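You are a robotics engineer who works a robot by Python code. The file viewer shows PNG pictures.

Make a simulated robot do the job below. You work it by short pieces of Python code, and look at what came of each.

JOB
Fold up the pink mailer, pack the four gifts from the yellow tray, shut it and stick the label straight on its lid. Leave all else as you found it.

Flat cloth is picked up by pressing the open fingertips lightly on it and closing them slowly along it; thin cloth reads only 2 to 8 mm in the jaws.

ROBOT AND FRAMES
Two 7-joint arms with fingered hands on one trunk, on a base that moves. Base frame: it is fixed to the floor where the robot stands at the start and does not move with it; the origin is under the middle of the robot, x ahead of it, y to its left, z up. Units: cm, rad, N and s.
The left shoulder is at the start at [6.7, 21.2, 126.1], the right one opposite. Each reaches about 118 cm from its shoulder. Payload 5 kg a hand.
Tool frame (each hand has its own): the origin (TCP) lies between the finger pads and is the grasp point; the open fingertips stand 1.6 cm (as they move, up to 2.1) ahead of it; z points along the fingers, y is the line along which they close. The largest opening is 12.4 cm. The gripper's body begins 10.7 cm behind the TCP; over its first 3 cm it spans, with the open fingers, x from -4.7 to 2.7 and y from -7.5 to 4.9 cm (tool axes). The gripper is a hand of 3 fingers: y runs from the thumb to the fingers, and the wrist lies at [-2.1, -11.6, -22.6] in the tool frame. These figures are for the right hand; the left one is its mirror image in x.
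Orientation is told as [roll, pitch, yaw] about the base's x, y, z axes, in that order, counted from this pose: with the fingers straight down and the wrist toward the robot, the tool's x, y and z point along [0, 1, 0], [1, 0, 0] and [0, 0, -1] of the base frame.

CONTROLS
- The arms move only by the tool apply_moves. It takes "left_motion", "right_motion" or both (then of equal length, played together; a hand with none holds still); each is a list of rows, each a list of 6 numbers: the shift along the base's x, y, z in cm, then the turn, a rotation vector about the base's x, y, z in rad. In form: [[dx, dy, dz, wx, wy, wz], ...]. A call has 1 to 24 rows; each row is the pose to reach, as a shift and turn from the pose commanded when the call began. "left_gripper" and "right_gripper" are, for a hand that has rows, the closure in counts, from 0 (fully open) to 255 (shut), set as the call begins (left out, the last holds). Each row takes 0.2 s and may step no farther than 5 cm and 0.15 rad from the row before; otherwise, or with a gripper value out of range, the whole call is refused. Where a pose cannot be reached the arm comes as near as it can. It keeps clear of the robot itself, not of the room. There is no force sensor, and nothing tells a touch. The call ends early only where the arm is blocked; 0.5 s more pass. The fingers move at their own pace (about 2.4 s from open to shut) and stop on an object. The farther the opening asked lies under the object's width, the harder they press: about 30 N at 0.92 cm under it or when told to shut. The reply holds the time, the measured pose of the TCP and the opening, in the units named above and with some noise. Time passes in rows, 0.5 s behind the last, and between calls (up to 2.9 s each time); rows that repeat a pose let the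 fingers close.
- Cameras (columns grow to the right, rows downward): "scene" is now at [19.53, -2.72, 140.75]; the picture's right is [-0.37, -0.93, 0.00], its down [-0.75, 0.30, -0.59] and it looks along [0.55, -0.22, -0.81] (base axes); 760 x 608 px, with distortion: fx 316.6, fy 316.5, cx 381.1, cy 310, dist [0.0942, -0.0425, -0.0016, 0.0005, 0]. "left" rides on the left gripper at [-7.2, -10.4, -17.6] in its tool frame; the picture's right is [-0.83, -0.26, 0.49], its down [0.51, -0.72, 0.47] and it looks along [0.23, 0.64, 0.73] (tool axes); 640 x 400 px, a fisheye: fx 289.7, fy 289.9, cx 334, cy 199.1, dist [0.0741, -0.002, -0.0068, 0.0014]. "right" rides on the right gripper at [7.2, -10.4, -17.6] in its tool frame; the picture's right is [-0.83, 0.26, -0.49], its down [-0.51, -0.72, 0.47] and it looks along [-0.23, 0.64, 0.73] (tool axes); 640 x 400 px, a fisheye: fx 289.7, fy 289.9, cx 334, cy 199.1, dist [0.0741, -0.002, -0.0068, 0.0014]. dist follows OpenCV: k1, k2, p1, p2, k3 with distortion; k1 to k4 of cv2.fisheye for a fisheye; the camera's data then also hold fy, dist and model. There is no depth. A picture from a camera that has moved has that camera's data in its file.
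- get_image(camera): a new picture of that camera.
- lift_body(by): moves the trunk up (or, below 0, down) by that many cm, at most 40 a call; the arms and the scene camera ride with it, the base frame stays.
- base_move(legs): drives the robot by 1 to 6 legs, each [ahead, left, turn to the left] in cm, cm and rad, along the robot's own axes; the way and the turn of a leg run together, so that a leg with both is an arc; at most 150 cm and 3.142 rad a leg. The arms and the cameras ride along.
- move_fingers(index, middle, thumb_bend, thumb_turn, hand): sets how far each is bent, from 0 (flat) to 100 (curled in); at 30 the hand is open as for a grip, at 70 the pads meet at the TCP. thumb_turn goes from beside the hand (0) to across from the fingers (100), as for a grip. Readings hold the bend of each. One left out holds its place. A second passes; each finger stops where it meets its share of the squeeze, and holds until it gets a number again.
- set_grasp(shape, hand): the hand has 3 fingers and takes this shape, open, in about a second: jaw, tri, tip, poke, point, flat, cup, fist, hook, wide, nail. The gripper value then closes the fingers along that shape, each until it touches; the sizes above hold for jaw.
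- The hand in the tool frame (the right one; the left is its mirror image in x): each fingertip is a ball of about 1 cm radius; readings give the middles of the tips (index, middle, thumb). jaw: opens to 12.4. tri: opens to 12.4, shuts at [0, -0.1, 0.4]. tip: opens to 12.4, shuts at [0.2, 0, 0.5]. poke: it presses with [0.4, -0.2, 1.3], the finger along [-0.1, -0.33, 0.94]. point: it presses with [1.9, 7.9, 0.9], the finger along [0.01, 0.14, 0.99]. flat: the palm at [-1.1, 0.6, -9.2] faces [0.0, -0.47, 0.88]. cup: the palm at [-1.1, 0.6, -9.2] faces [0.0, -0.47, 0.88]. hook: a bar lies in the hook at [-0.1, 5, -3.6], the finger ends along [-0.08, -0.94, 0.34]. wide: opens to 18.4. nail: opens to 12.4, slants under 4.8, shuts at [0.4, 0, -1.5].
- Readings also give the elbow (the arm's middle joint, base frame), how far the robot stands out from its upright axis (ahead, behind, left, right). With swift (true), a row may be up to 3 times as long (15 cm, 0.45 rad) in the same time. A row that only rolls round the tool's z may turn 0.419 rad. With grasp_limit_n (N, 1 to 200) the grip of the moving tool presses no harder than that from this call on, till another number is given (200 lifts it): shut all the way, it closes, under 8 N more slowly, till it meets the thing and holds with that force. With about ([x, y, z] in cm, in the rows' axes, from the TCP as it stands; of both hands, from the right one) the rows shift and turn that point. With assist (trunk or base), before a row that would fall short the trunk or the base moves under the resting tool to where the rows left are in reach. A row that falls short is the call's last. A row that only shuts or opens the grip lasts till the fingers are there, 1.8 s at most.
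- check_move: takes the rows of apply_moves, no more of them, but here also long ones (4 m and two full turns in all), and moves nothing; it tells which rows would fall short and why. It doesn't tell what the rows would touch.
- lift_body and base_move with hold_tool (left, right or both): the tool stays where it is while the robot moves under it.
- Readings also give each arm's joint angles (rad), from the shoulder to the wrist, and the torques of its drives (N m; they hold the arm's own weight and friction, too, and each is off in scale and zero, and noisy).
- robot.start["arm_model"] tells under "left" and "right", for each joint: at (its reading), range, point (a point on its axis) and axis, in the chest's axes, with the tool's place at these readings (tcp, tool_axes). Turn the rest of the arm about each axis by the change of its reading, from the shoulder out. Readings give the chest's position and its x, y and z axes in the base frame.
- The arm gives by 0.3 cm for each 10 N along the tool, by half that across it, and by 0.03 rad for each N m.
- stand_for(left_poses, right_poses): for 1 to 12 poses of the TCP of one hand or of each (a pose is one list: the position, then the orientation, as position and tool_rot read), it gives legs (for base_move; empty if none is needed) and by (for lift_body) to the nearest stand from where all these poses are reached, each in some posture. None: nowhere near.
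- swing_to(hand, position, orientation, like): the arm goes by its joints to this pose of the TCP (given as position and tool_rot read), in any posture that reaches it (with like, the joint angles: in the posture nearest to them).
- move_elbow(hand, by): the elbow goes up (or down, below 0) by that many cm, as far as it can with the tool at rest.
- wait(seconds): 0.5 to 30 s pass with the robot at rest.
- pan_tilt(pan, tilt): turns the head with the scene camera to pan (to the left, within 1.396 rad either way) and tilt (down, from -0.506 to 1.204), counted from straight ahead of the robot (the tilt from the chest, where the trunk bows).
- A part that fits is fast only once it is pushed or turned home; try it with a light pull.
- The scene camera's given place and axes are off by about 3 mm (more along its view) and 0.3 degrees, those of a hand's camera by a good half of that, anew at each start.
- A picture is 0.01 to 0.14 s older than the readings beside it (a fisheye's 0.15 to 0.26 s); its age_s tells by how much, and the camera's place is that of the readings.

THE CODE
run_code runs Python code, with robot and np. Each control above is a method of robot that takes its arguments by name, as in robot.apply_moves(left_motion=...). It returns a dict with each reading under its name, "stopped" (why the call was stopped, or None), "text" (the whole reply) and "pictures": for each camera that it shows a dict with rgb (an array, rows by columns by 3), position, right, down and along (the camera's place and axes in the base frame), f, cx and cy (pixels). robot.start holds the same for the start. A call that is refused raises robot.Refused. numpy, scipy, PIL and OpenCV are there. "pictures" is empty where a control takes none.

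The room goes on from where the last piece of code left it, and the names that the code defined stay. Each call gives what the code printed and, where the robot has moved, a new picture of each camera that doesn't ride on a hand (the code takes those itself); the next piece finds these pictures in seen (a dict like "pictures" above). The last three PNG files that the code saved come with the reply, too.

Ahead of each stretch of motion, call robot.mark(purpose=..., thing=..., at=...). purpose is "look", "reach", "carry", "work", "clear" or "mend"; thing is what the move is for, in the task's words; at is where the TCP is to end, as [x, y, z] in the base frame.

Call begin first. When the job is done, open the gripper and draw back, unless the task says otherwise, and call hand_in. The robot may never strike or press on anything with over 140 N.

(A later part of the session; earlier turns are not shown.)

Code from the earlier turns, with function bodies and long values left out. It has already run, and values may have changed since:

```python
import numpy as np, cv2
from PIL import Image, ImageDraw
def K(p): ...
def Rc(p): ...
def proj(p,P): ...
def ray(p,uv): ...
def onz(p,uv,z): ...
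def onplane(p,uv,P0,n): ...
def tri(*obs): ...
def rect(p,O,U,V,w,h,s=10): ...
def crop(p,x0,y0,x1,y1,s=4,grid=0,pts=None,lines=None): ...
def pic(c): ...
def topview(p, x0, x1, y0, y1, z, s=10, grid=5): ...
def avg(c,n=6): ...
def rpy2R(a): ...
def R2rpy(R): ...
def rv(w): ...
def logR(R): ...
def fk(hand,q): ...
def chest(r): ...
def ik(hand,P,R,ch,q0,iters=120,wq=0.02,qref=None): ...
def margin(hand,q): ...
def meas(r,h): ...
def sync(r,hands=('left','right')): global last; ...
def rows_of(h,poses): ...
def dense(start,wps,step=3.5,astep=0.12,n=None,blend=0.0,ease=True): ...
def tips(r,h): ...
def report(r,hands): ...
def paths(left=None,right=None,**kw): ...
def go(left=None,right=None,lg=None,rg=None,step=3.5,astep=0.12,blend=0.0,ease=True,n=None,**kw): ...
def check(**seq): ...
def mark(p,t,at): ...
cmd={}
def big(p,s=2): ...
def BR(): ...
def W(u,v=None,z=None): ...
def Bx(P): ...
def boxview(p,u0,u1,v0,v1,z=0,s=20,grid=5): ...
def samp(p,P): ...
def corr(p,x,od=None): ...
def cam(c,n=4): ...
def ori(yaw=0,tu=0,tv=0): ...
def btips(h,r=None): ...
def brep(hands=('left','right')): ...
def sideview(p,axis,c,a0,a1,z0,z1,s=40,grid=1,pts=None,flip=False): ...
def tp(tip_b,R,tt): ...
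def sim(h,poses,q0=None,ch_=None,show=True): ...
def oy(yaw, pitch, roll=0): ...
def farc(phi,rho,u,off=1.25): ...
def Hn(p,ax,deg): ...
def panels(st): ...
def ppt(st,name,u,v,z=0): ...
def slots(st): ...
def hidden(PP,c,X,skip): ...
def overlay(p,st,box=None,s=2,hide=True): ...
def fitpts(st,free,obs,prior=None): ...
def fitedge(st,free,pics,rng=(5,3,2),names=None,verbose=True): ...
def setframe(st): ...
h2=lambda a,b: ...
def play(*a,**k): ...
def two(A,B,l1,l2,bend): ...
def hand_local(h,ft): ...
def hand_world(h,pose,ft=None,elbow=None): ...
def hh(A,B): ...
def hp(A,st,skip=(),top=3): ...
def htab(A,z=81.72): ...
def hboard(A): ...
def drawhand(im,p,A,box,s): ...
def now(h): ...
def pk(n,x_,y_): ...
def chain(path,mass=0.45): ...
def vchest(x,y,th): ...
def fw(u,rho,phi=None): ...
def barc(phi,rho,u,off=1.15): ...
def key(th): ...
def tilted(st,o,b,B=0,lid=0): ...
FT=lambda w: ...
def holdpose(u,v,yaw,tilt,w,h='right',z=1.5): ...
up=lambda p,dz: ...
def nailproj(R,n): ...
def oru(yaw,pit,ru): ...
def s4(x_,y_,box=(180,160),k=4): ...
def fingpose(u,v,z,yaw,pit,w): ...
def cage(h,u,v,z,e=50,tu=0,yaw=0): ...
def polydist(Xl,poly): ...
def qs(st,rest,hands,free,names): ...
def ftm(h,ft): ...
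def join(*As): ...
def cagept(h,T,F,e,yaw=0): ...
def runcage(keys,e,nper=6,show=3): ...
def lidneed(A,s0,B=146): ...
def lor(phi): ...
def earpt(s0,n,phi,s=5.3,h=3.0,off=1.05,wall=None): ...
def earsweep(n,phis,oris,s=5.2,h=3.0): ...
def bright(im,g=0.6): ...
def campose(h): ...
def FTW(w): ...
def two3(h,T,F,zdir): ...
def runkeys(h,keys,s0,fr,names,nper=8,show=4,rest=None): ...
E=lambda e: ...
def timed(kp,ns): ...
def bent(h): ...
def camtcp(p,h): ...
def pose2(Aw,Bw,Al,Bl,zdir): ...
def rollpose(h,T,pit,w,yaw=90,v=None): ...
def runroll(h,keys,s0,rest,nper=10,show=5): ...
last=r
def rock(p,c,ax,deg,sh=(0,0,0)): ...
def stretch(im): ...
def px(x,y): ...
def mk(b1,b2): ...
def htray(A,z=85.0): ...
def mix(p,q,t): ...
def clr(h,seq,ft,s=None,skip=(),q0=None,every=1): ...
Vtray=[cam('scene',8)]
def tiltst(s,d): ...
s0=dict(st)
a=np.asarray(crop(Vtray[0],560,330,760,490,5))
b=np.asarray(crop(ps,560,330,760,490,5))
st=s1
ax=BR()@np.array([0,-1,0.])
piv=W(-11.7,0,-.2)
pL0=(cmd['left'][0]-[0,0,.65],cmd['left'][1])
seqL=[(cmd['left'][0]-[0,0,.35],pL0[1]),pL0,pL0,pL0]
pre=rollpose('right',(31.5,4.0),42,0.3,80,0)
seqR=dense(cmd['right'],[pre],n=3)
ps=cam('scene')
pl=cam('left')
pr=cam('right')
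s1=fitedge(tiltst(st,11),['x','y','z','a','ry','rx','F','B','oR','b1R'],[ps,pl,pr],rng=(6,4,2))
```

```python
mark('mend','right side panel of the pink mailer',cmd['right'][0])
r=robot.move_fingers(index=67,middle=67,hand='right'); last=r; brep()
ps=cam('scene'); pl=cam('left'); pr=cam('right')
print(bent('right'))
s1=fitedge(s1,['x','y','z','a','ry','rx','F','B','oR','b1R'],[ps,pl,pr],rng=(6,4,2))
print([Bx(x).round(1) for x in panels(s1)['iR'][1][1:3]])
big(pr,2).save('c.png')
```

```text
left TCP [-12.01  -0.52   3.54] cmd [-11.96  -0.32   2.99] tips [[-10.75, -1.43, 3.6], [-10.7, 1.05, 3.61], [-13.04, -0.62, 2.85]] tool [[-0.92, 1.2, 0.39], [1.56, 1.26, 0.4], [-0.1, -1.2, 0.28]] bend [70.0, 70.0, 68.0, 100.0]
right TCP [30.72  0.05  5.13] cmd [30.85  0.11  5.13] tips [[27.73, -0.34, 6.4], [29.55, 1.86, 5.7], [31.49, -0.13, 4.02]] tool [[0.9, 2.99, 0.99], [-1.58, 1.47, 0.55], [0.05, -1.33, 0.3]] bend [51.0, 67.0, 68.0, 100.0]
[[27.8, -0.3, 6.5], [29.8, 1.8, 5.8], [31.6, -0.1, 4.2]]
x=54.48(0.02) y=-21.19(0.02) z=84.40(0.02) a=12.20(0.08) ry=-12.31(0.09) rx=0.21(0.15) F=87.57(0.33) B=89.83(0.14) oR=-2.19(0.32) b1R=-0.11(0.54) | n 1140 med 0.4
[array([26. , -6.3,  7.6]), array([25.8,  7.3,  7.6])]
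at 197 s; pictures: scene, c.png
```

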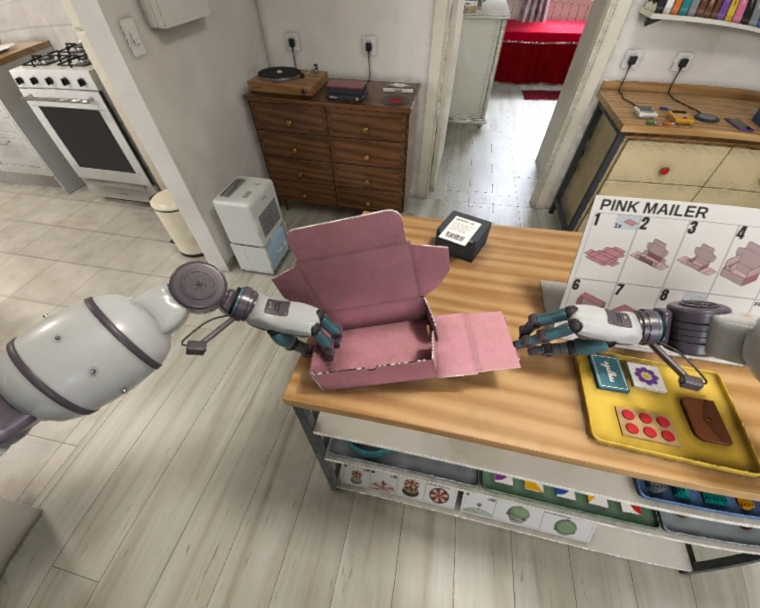

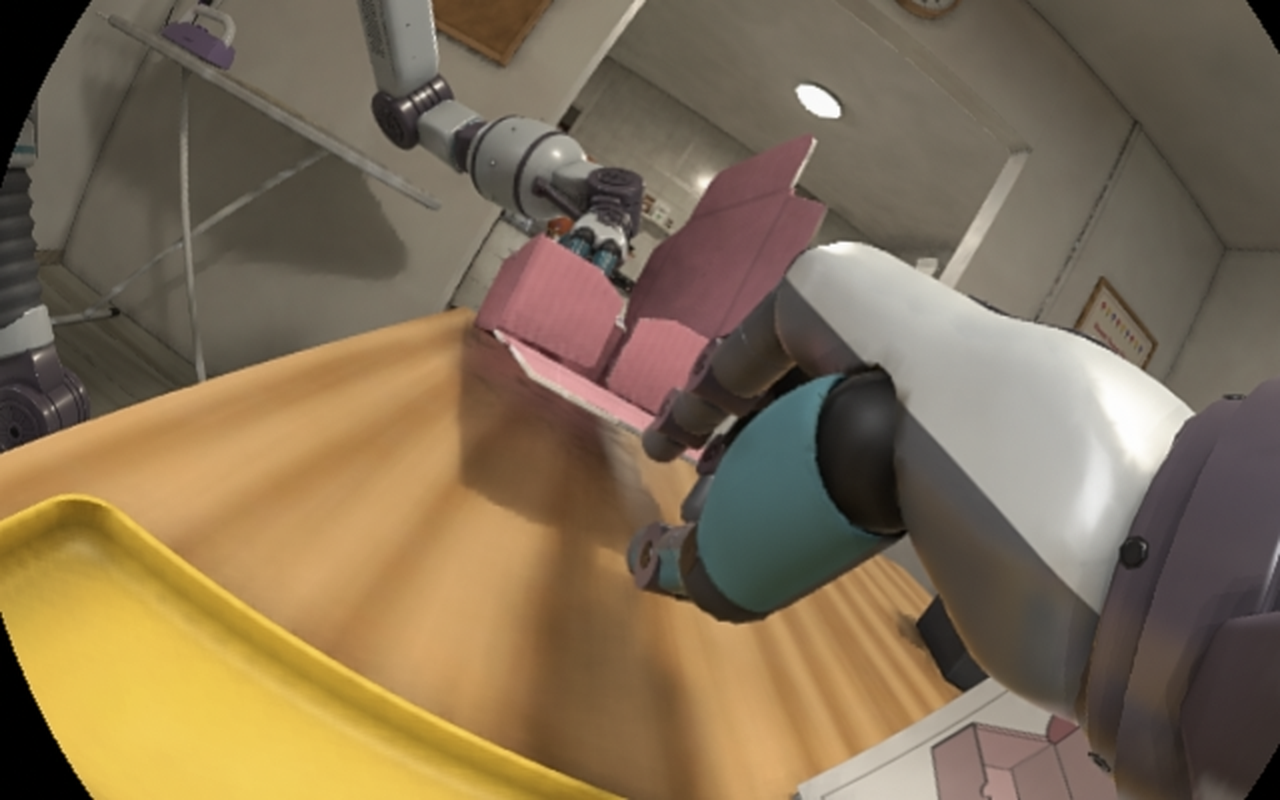

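```python
st.update(x=st['x']+0.05,a=12.0); setframe(st)
IT=np.array([0.9,2.99,0.99]); ftR=last['right_fingertips']
def ipose(u,z,pit,yaw=80,v=-.5): return tp((u,v,z),rollpose('right',(20,5),pit,0,yaw,0)[1],IT)
wp=[ipose(26.0,4.3,42),ipose(24.3,4.0,42),ipose(23.2,5.6,45),ipose(21.6,8.4,49),ipose(18.9,10.6,53)]
def timed2(start,wps,ns):
    o=[];a=start
    for w,n in zip(wps,ns):
        o+=[mix(a,w,(i+1)/n) for i in range(n)]; a=w
    return o
seqR=timed2(cmd['right'],wp,[2,2,2,3,3])
tl=[14,14,14,14,12,9,6,3,1,0,0,0]
seqL=[(rock(pL0,piv,ax,d)[0],rock(pL0,piv,ax,d*.6)[1]) for d in tl]
q=clr('right',seqR,ftR,[tiltst(st,d*12/14) for d in tl],skip=('iR','brR','oR'))
s0=dict(st); s0.update(oR=24,b1R=12,b2R=12); rest=dict(st); rest.update(oR=0,b1R=0,b2R=0)
hands=[hand_world('right',p,ftR) for p in timed2(wp[1],wp[2:],[8,10,10])]
o=qs(s0,rest,hands,['oR','b1R','b2R'],['oR','brR','iR'])
for s,_,c in o[3::4]: print([round(s[k]) for k in ('oR','b1R','b2R')],c)
```

```text
0 [29.9 -0.2  4.1] ik 0.0 m 0.62 2 [(14.2, 'index', 'eBR'), (14.6, 'index', 'eFR')] tab (2.0, 'thumb') tray (4.0, 'thumb') brd (4.6, 'wrist')
1 [29.  -0.1  3. ] ik 0.0 m 0.62 2 [(13.3, 'index', 'eBR'), (13.7, 'index', 'eFR')] tab (0.9, 'thumb') tray (3.2, 'wrist') brd (4.1, 'wrist')
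2 [28.1 -0.1  2.9] ik 0.0 m 0.62 2 [(12.5, 'index', 'eBR'), (12.9, 'index', 'eFR')] tab (0.8, 'thumb') tray (3.0, 'wrist') brd (4.1, 'wrist')
3 [27.3 -0.1  2.7] ik 0.0 m 0.63 2 [(11.7, 'index', 'eBR'), (12.1, 'index', 'eFR')] tab (0.6, 'thumb') tray (2.9, 'wrist') brd (4.2, 'wrist')
4 [26.7 -0.1  3.5] ik 0.0 m 0.63 2 [(10.9, 'index', 'eBR'), (11.3, 'index', 'eFR')] tab (1.3, 'thumb') tray (3.0, 'wrist') brd (4.4, 'wrist')
5 [26.1 -0.1  4.2] ik 0.0 m 0.64 2 [(10.3, 'index', 'eBR'), (10.7, 'index', 'eFR')] tab (1.9, 'thumb') tray (3.1, 'wrist') brd (4.5, 'wrist')
6 [25.6 -0.1  5.1] ik 0.0 m 0.65 2 [(9.7, 'index', 'eBR'), (10.2, 'index', 'eFR')] tab (2.7, 'thumb') tray (3.4, 'wrist') brd (4.7, 'wrist')
7 [25.  -0.1  5.9] ik 0.0 m 0.66 2 [(9.1, 'index', 'eBR'), (9.5, 'index', 'eFR')] tab (3.5, 'thumb') tray (3.7, 'wrist') brd (5.0, 'wrist')
8 [24.4 -0.1  6.8] ik 0.0 m 0.67 2 [(8.7, 'index', 'eBR'), (9.0, 'index', 'eFR')] tab (4.3, 'thumb') tray (4.0, 'wrist') brd (5.2, 'wrist')
9 [23.5 -0.1  7.5] ik 0.0 m 0.68 2 [(7.9, 'middle', 'dR'), (8.1, 'index', 'eBR')] tab (4.9, 'thumb') tray (4.1, 'wrist') brd (5.4, 'wrist')
10 [22.5 -0.1  8.1] ik 0.0 m 0.69 2 [(7.1, 'middle', 'dR'), (7.7, 'index', 'eBR')] tab (5.5, 'thumb') tray (4.2, 'wrist') brd (5.6, 'wrist')
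11 [21.6 -0.1  8.8] ik 0.0 m 0.7 2 [(6.4, 'middle', 'dR'), (7.3, 'index', 'eBR')] tab (6.1, 'thumb') tray (4.3, 'wrist') brd (5.8, 'wrist')
[23, 10, 9] [('iR', 'index', 7, 0.2), ('iR', 'index', 8, 0.2)]
[26, 11, 10] [('iR', 'index', 7, 0.3), ('iR', 'index', 8, 0.3)]
[30, 12, 11] [('iR', 'index', 7, 0.3), ('iR', 'index', 8, 0.3)]
[33, 14, 12] [('iR', 'index', 7, 0.3), ('iR', 'index', 8, 0.3)]
[37, 15, 12] [('iR', 'index', 10, 0.8)]
[43, 16, 13] [('iR', 'index', 10, 0.9)]
[47, 18, 15] [('iR', 'index', 10, 1.0)]
at 197 s; pictures: none, as the robot has not moved
```

```python
mark('work','right side wall of the pink mailer',seqR[-1][0])
r=play(left=seqL,right=seqR); brep()
ps=cam('scene'); pl=cam('left'); pr=cam('right')
s0=dict(st); s0.update(oR=47,b1R=18,b2R=15)
s1=fitedge(s0,['x','y','z','a','ry','F','B','oR','b1R','eFR','eBR'],[ps,pl,pr],rng=(8,5,3,2))
overlay(ps,s1,(260,190,620,420),4).save('a.png'); overlay(pl,s1,(160,0,480,300),4).save('b.png'); overlay(pr,s1,None,2).save('c.png')
```

```text
left P [ 43.92 -24.14  85.29] rpy [  0.2 -12.5  11.6] err [-0.02 -0.39  0.41] [ 0.3 -0.4 -0.2] w 0.69 elb [  5. -63. 102.] marg 0.55
right P [ 75.86 -16.9   90.83] rpy [  -0.1  -53.3 -178. ] err [-0.18 -0.1   0.1 ] [ 0.   0.3 -0.1] w 2.99 elb [126. -42. 119.] marg 0.71
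left TCP [-11.34  -0.56   3.37] cmd [-11.24  -0.18   2.96] tips [[-10.44, -1.45, 3.21], [-10.41, 0.88, 3.43], [-12.71, -0.68, 2.6]] tool [[-0.88, 0.85, 0.35], [1.45, 0.91, 0.15], [-0.13, -1.5, 0.46]] bend [71.0, 71.0, 68.0, 100.0]
right TCP [21.41 -0.12  8.91] cmd [21.61 -0.06  8.81] tips [[18.61, -0.6, 10.81], [20.24, 1.59, 10.08], [21.94, -0.27, 7.66]] tool [[0.96, 3.12, 1.0], [-1.48, 1.8, 0.46], [0.05, -1.33, 0.3]] bend [50.0, 64.0, 68.0, 100.0]
x=55.04(0.04) y=-21.28(0.04) z=82.13(0.04) a=11.32(0.13) ry=-4.82(0.19) F=89.50(0.39) B=92.64(0.21) oR=33.44(1.07) b1R=40.27(1.51) eFR=83.32(0.72) eBR=82.69(0.98) | n 393 med 0.51
at 199 s; pictures: scene, a.png, b.png, c.png
```

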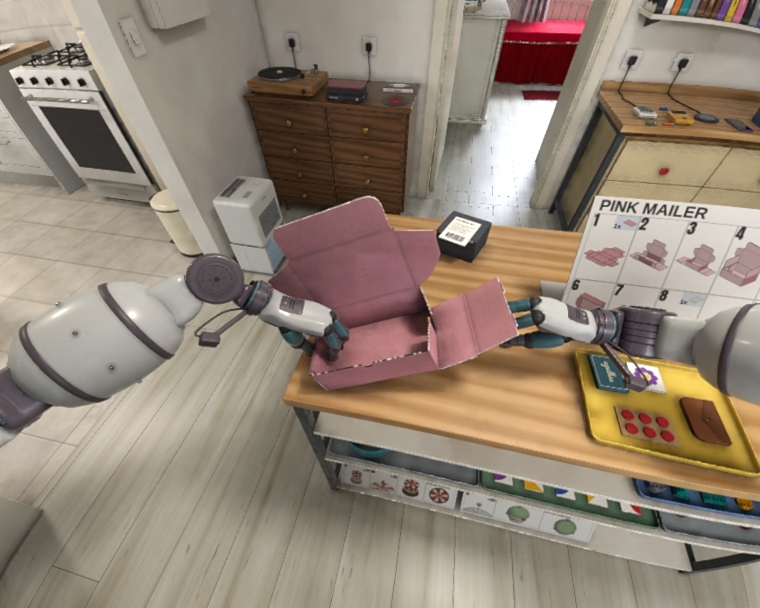

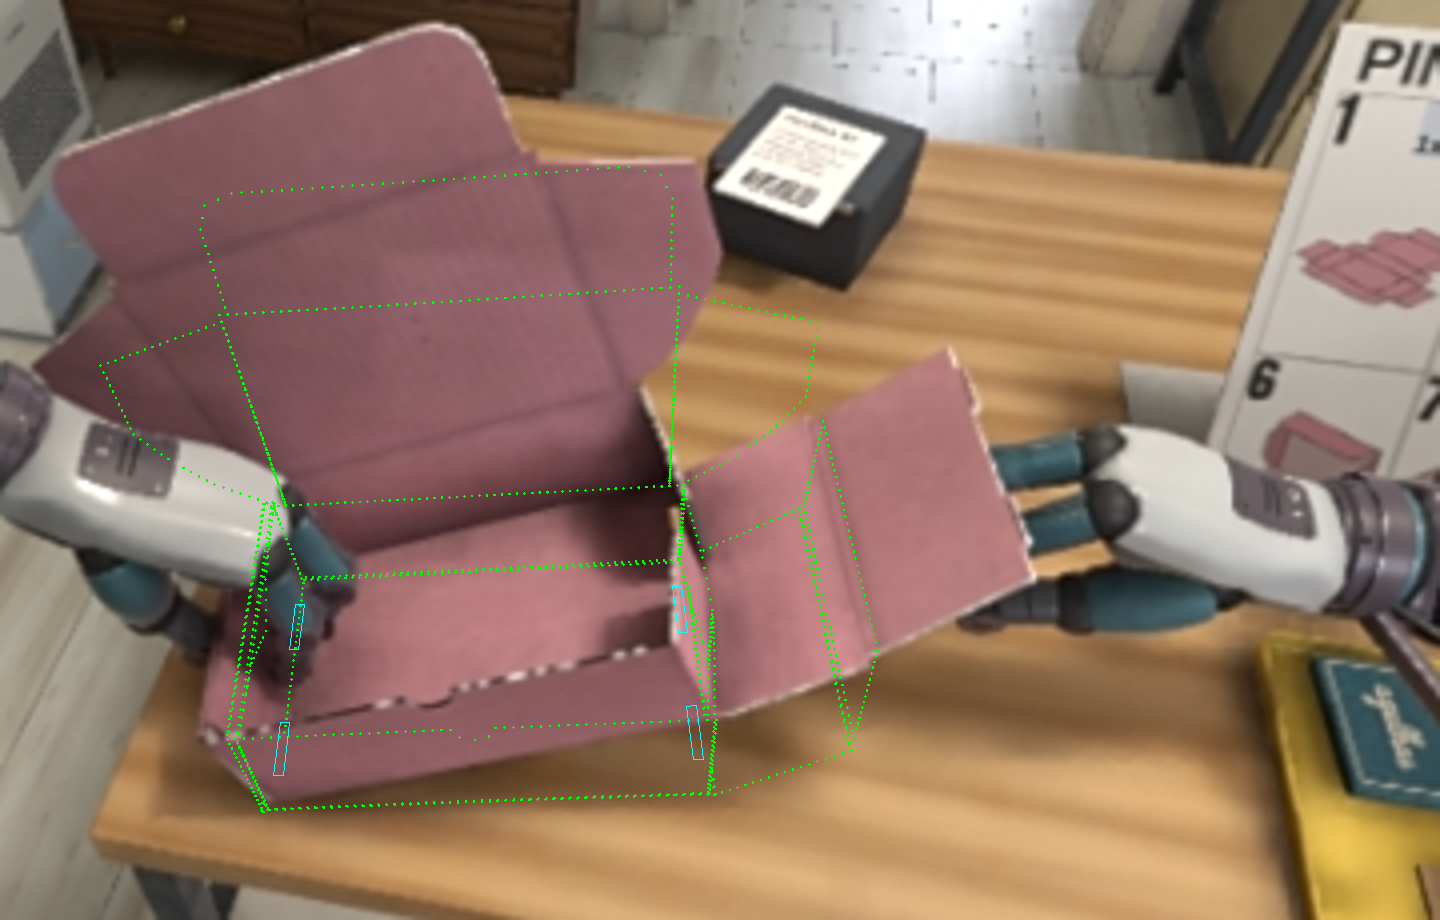

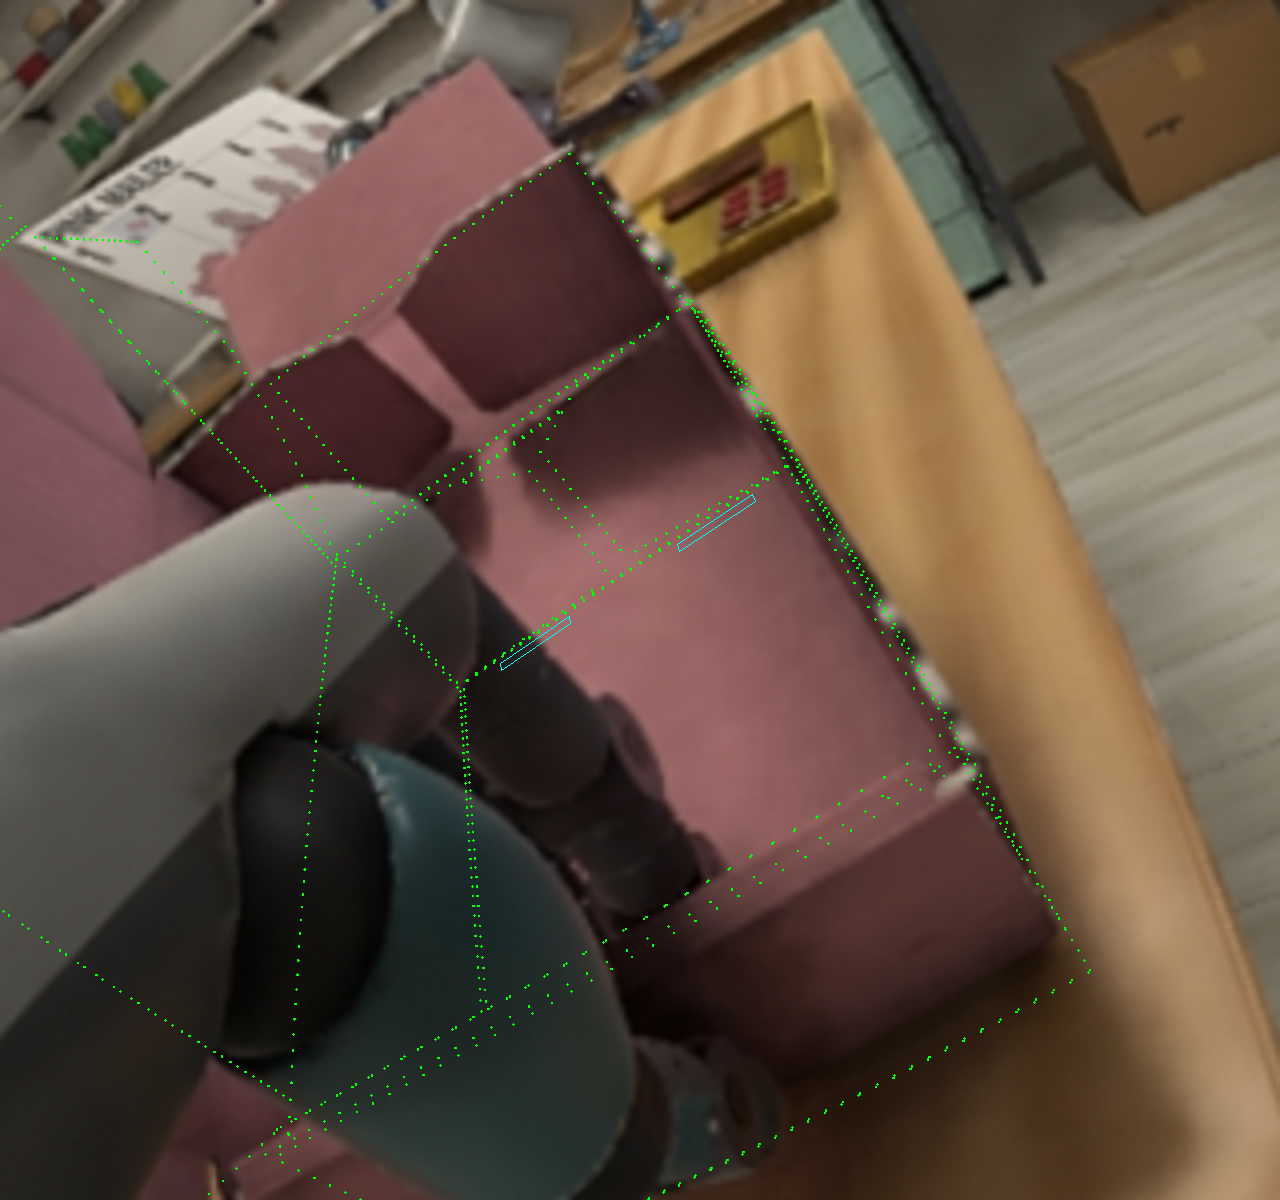

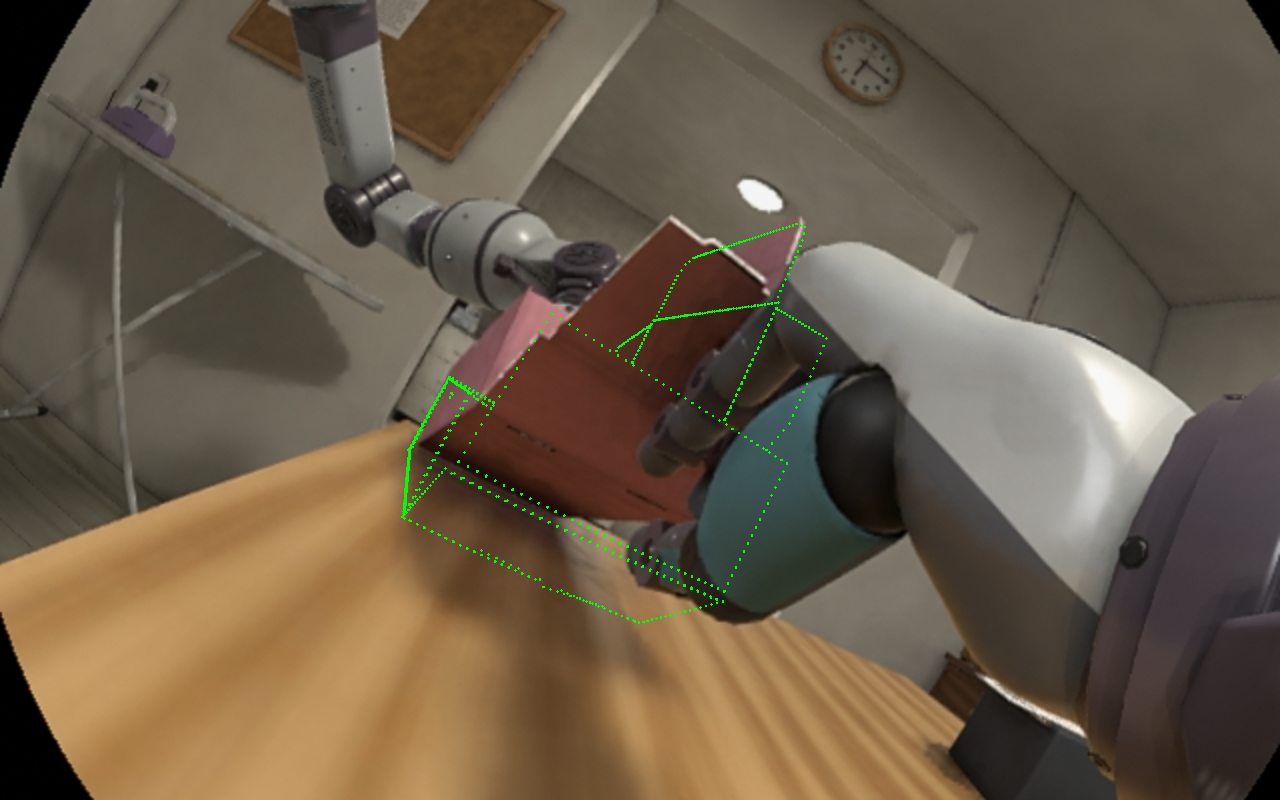

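```python
s0=tiltst(st,19); s0.update(oR=10,b1R=4,b2R=4); s0['x']+=1.0; s0['y']+=.2
s1=fitedge(s0,['x','y','z','a','ry','rx','F','B','oR','b1R','eFR','eBR'],[ps,pl,pr],rng=(10,6,3,2))
overlay(ps,s1,(260,190,620,420),4).save('a.png'); overlay(pr,s1,None,2).save('c.png')
PP=panels(s1); print(Bx(PP['base'][1]).round(2), Bx(PP['iR'][1]).round(1)); print(hp(now('right'),s1)); print(hp(now('left'),s1))
```

```text
x=54.86(0.02) y=-21.03(0.02) z=85.96(0.02) a=12.38(0.08) ry=-20.23(0.08) rx=1.00(0.12) F=87.38(0.26) B=86.29(0.12) oR=16.24(0.54) b1R=4.91(1.33) eFR=82.01(0.54) eBR=83.70(0.67) | n 937 med 0.3
[[-10.81  -7.26  -0.1 ]
 [ 10.96  -7.19   7.92]
 [ 10.82   7.67   8.18]
 [-10.95   7.6    0.15]] [[17.4 -6.9 12.7]
 [22.3 -6.7 17.8]
 [22.2  7.  18. ]
 [17.2  7.4 13. ]]
[(0.7, 'index', 'iR'), (1.0, 'index', 'brR'), (1.0, 'middle', 'iR')]
[(-0.4, 'thumb', 'oL'), (-0.3, 'index', 'iL'), (-0.2, 'middle', 'iL')]
at 199 s; pictures: a.png, c.png
```

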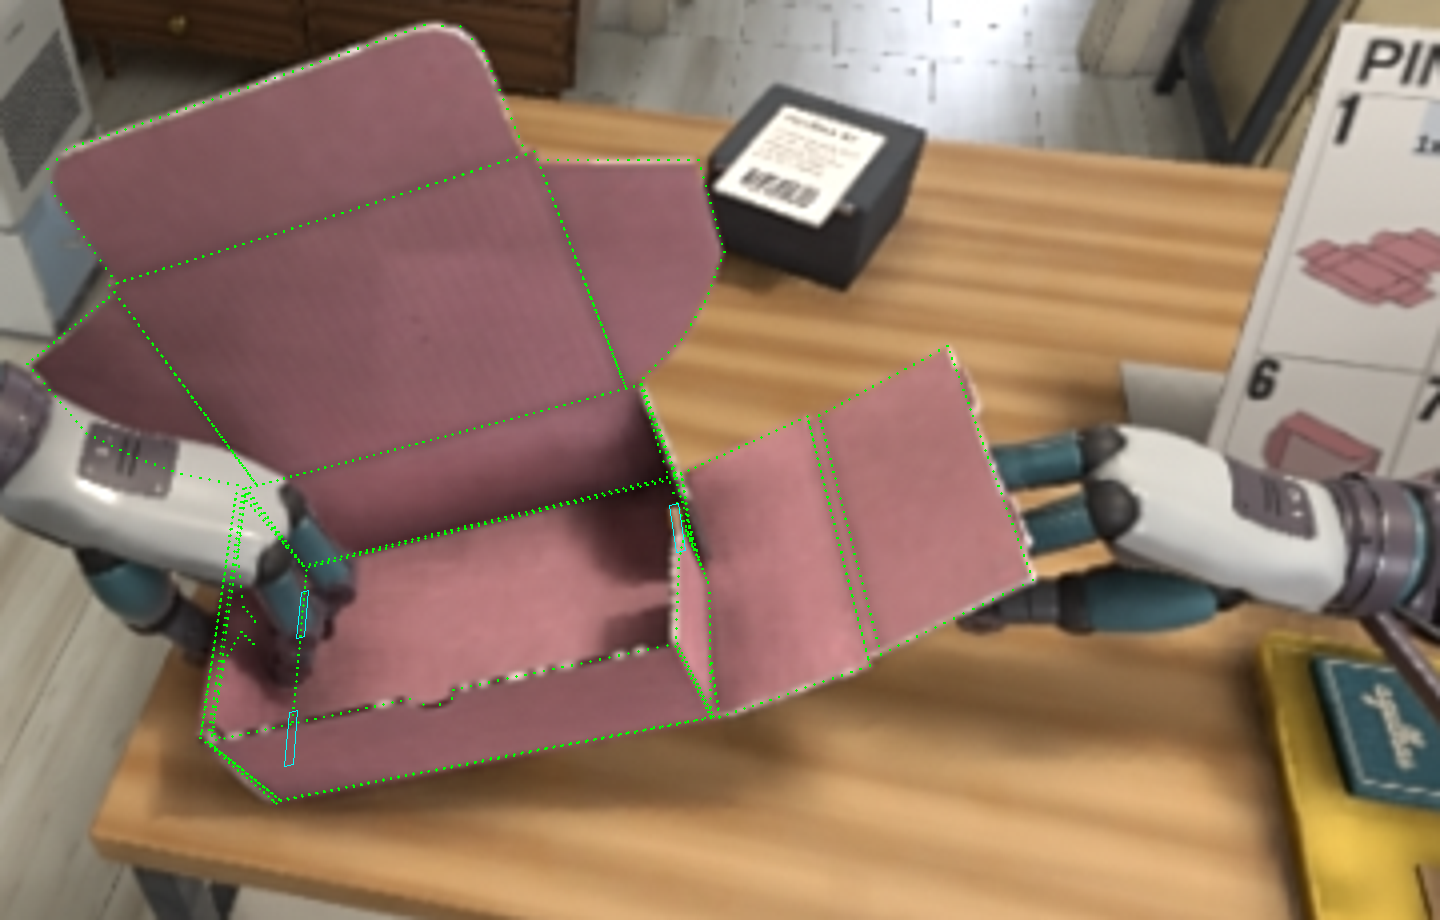

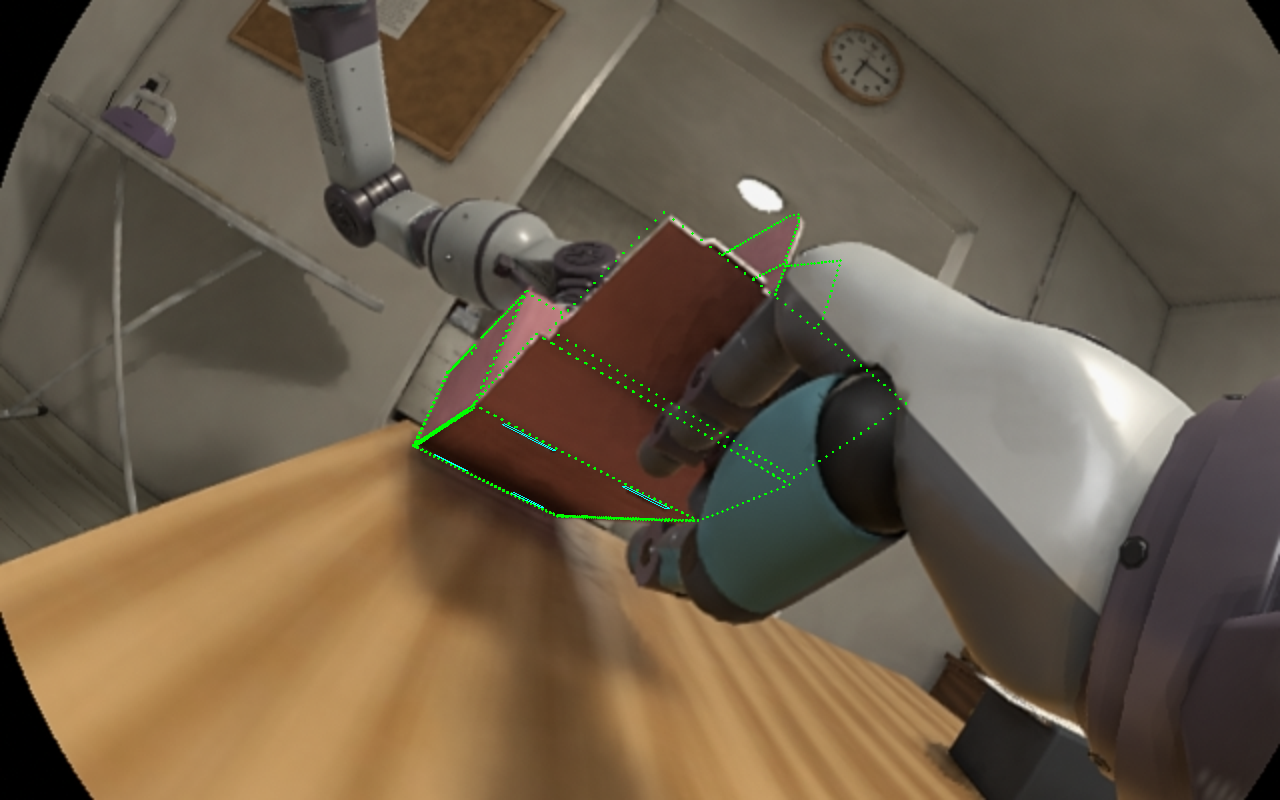

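```python
sflat=dict(st); c=W(0.7,0.15,0); sflat.update(x=c[0],y=c[1],a=12.3)
n=11; seqL=[]; fts=[]
for i in range(1,n+1):
    t=i/n; w=0.7+8.8*t
    seqL.append(rollpose('left',(12.75-.6*t,2.45+.4*t),12.5-21.7*t,w,90,-.25)); fts.append(ftm('left',FTW(w)))
print([Bx(seqL[-1][0]+seqL[-1][1]@f).round(2) for f in fts[-1]], Bx(seqL[0][0]),Bx(cmd['left'][0]))
q=clr('left',seqL[-1:],fts[-1],sflat)
print(hp(hand_world('left',seqL[-1],fts[-1]),sflat,top=8))
mark('work','floor of the pink mailer',seqL[-1][0])
r=play(left=seqL,lg=int(255*(1-9.5/12.4))); brep()
ps=cam('scene'); pl=cam('left'); pr=cam('right')
s0=dict(sflat); s0.update(oR=50,b1R=18,b2R=15)
s1=fitedge(s0,['x','y','z','a','ry','F','B','oR','b1R','eFR','eBR'],[ps,pl,pr],rng=(8,5,3,2))
overlay(ps,s1,(260,190,620,420),4).save('a.png'); overlay(pl,s1,(160,0,480,300),4).save('b.png'); overlay(pr,s1,None,2).save('c.png')
```

```text
[array([-0.76, -1.08,  0.9 ]), array([-0.76,  1.32,  0.9 ]), array([-12.15,  -0.25,   2.85])] [-10.94967506  -0.25         3.21763239] [-11.23612742  -0.18342813   2.96052114]
0 [-6.3 -0.3  2.3] ik 0.0 m 0.53 3 [(-1.1, 'thumb', 'oL'), (-0.9, 'thumb', 'brL')] tab (0.1, 'index') tray (39.1, 'middle') brd (37.8, 'middle')
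[(-1.1, 'thumb', 'oL'), (-0.9, 'thumb', 'brL'), (-0.6, 'thumb', 'iL'), (-0.1, 'index', 'base'), (-0.1, 'middle', 'base'), (0.1, 'thumb', 'eFL'), (0.5, 'thumb', 'eBL'), (1.4, 'wrist', 'tuck')]
left P [ 48.95 -22.94  84.73] rpy [ 0.3  8.  11.8] err [ 0.17 -0.15  0.5 ] [ 0.6 -1.1 -0.2] w 9.84 elb [  9. -53. 102.] marg 0.51
left TCP [-6.17 -0.44  2.81] cmd [-6.31 -0.25  2.31] tips [[-0.55, -1.2, 1.56], [-0.06, 1.05, 1.57], [-12.01, -0.46, 3.24]] tool [[-0.75, 5.74, 0.45], [1.5, 6.22, 0.38], [-0.05, -5.84, 0.39]] bend [39.0, 37.0, 39.0, 99.0]
right TCP [21.49 -0.34  8.95] cmd [21.61 -0.06  8.81] tips [[18.74, -0.77, 10.7], [20.49, 1.52, 9.77], [22.03, -0.48, 7.7]] tool [[0.91, 2.98, 1.07], [-1.65, 1.44, 0.56], [0.05, -1.33, 0.3]] bend [51.0, 67.0, 68.0, 100.0]
x=57.64(0.05) y=-20.22(0.02) z=82.00(0.02) a=13.67(0.11) ry=0.06(0.12) F=85.44(0.25) B=89.40(0.17) oR=68.31(0.53) b1R=7.62(0.77) eFR=105.24(0.80) eBR=95.18(1.18) | n 629 med 0.49
at 202 s; pictures: scene, a.png, b.png, c.png
```

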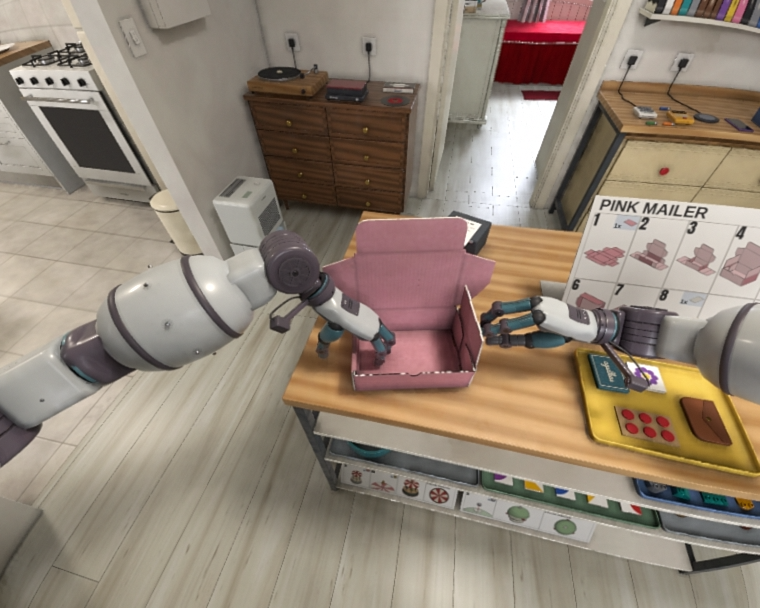

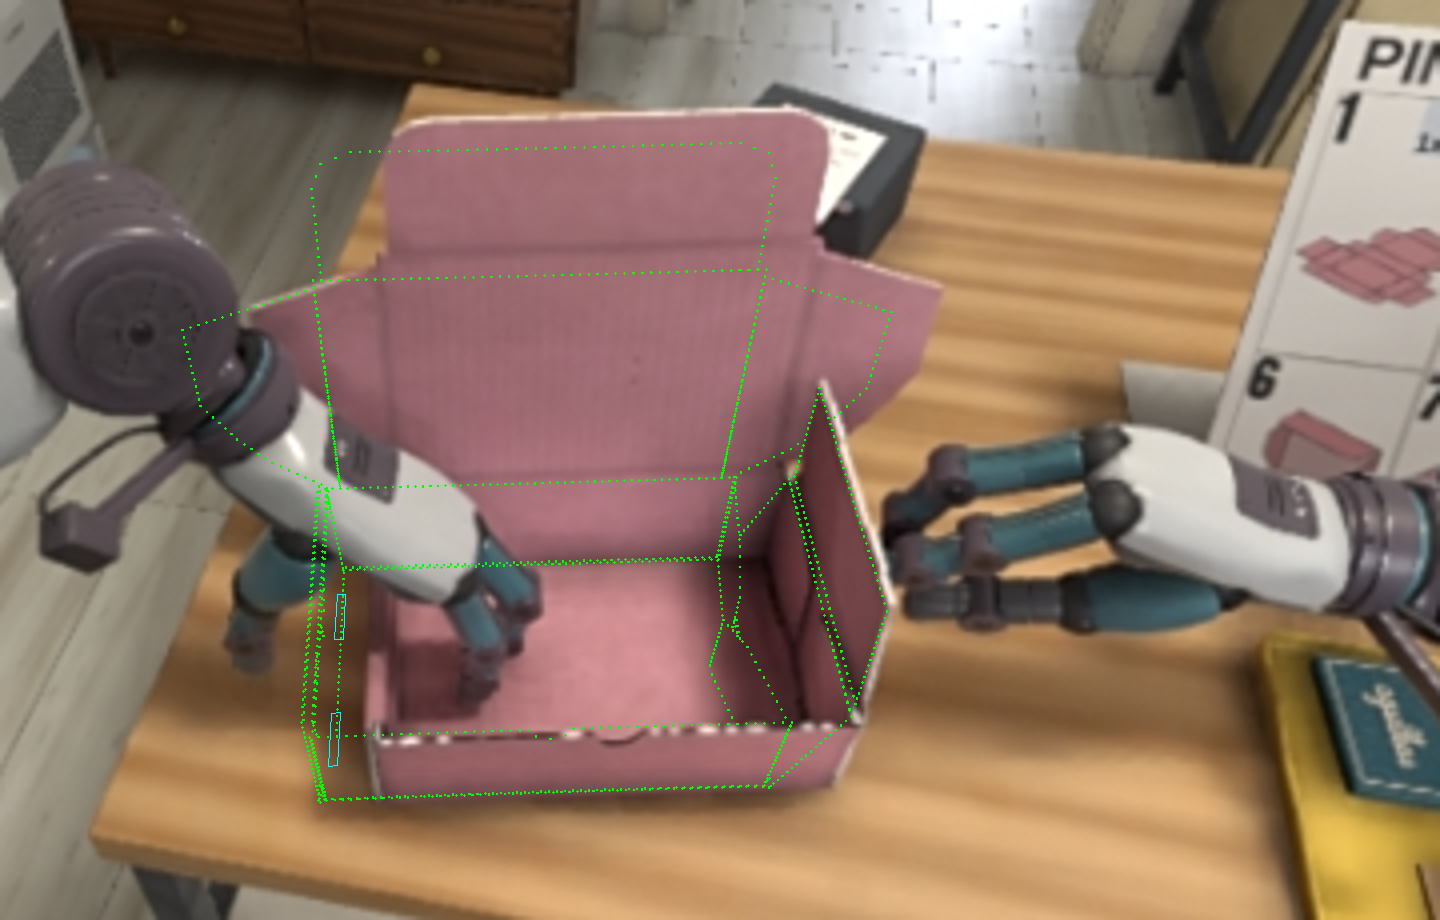

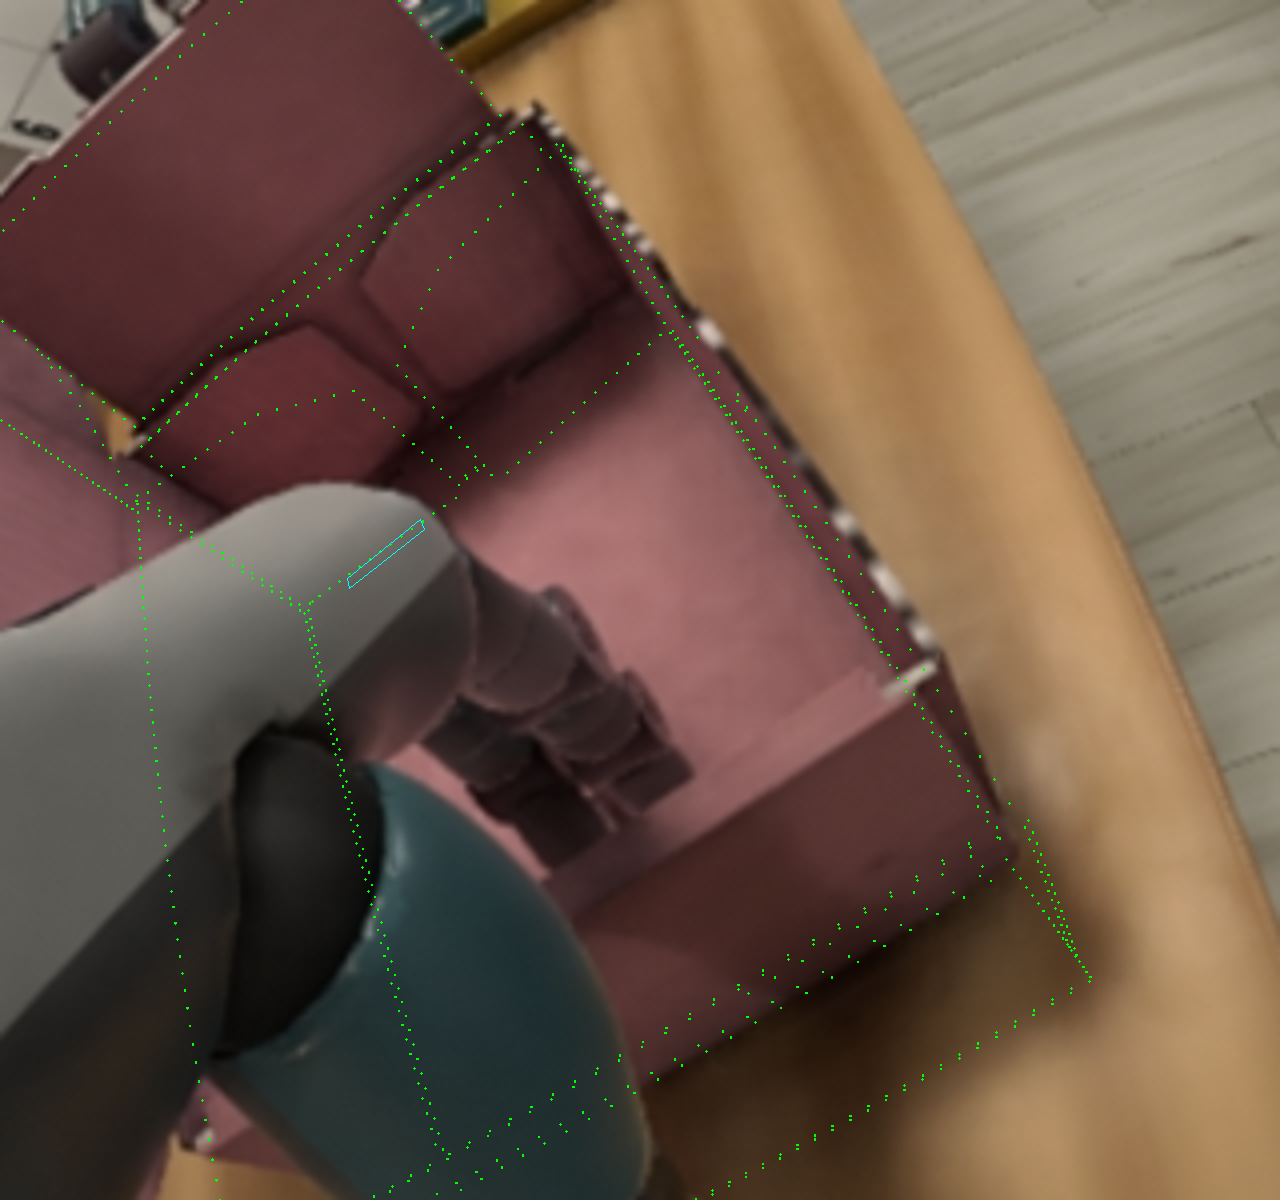

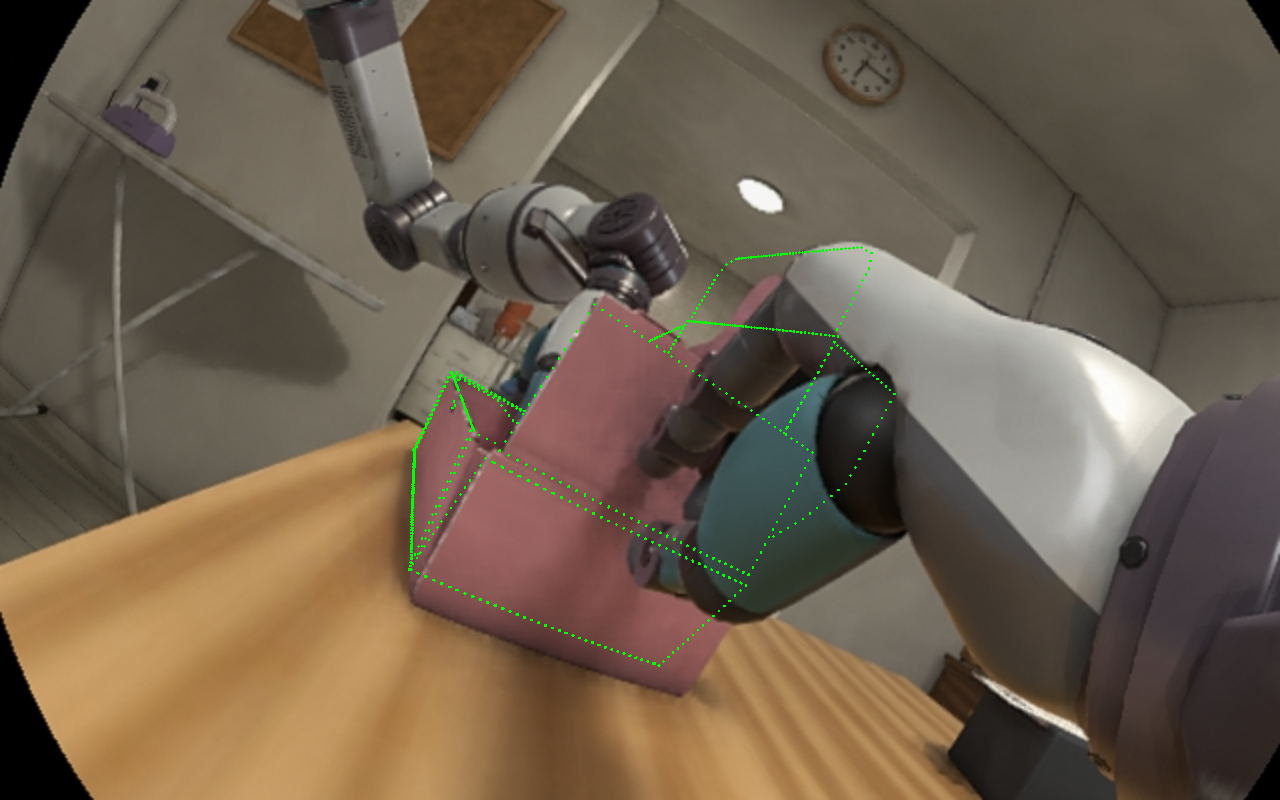

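```python
s0=dict(st); c=W(6.2,0.3,0); s0.update(x=c[0],y=c[1],a=13.3,oR=88,b1R=3,b2R=3,eFR=90,eBR=90,F=87,B=88,z=81.95,ry=0,rx=0)
s1=fitedge(s0,['x','y','a','F','B','oR','b1R','lid','oL'],[ps,pl,pr],rng=(8,5,3,2))
overlay(ps,s1,(260,190,620,420),4).save('a.png'); overlay(pl,s1,(160,0,480,300),4).save('b.png'); overlay(pr,s1,None,2).save('c.png')
st=s1; setframe(st); brep(); print(hp(now('right'),st),hp(now('left'),st))
```

```text
x=60.63(0.02) y=-19.48(0.01) a=13.95(0.07) F=85.44(0.22) B=85.04(0.27) oR=94.03(0.34) b1R=-7.26(0.69) lid=-0.28(0.40) oL=88.42(0.27) | n 1044 med 0.47
left TCP [-12.17  -0.54   2.81] cmd [-12.3   -0.35   2.31] tips [[-6.58, -1.5, 1.56], [-6.01, 0.73, 1.57], [-18.01, -0.37, 3.24]] tool [[-0.75, 5.74, 0.45], [1.5, 6.22, 0.38], [-0.05, -5.84, 0.39]] bend [39.0, 37.0, 39.0, 99.0]
right TCP [15.48 -1.38  8.95] cmd [15.6  -1.11  8.81] tips [[12.71, -1.72, 10.7], [14.54, 0.51, 9.77], [16.01, -1.54, 7.7]] tool [[0.91, 2.98, 1.07], [-1.65, 1.44, 0.56], [0.05, -1.33, 0.3]] bend [51.0, 67.0, 68.0, 100.0]
[(0.5, 'index', 'iR'), (2.1, 'index', 'brR'), (2.3, 'middle', 'iR')] [(0.5, 'index', 'base'), (0.5, 'middle', 'base'), (3.0, 'thumb', 'brL')]
at 202 s; pictures: a.png, b.png, c.png
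```

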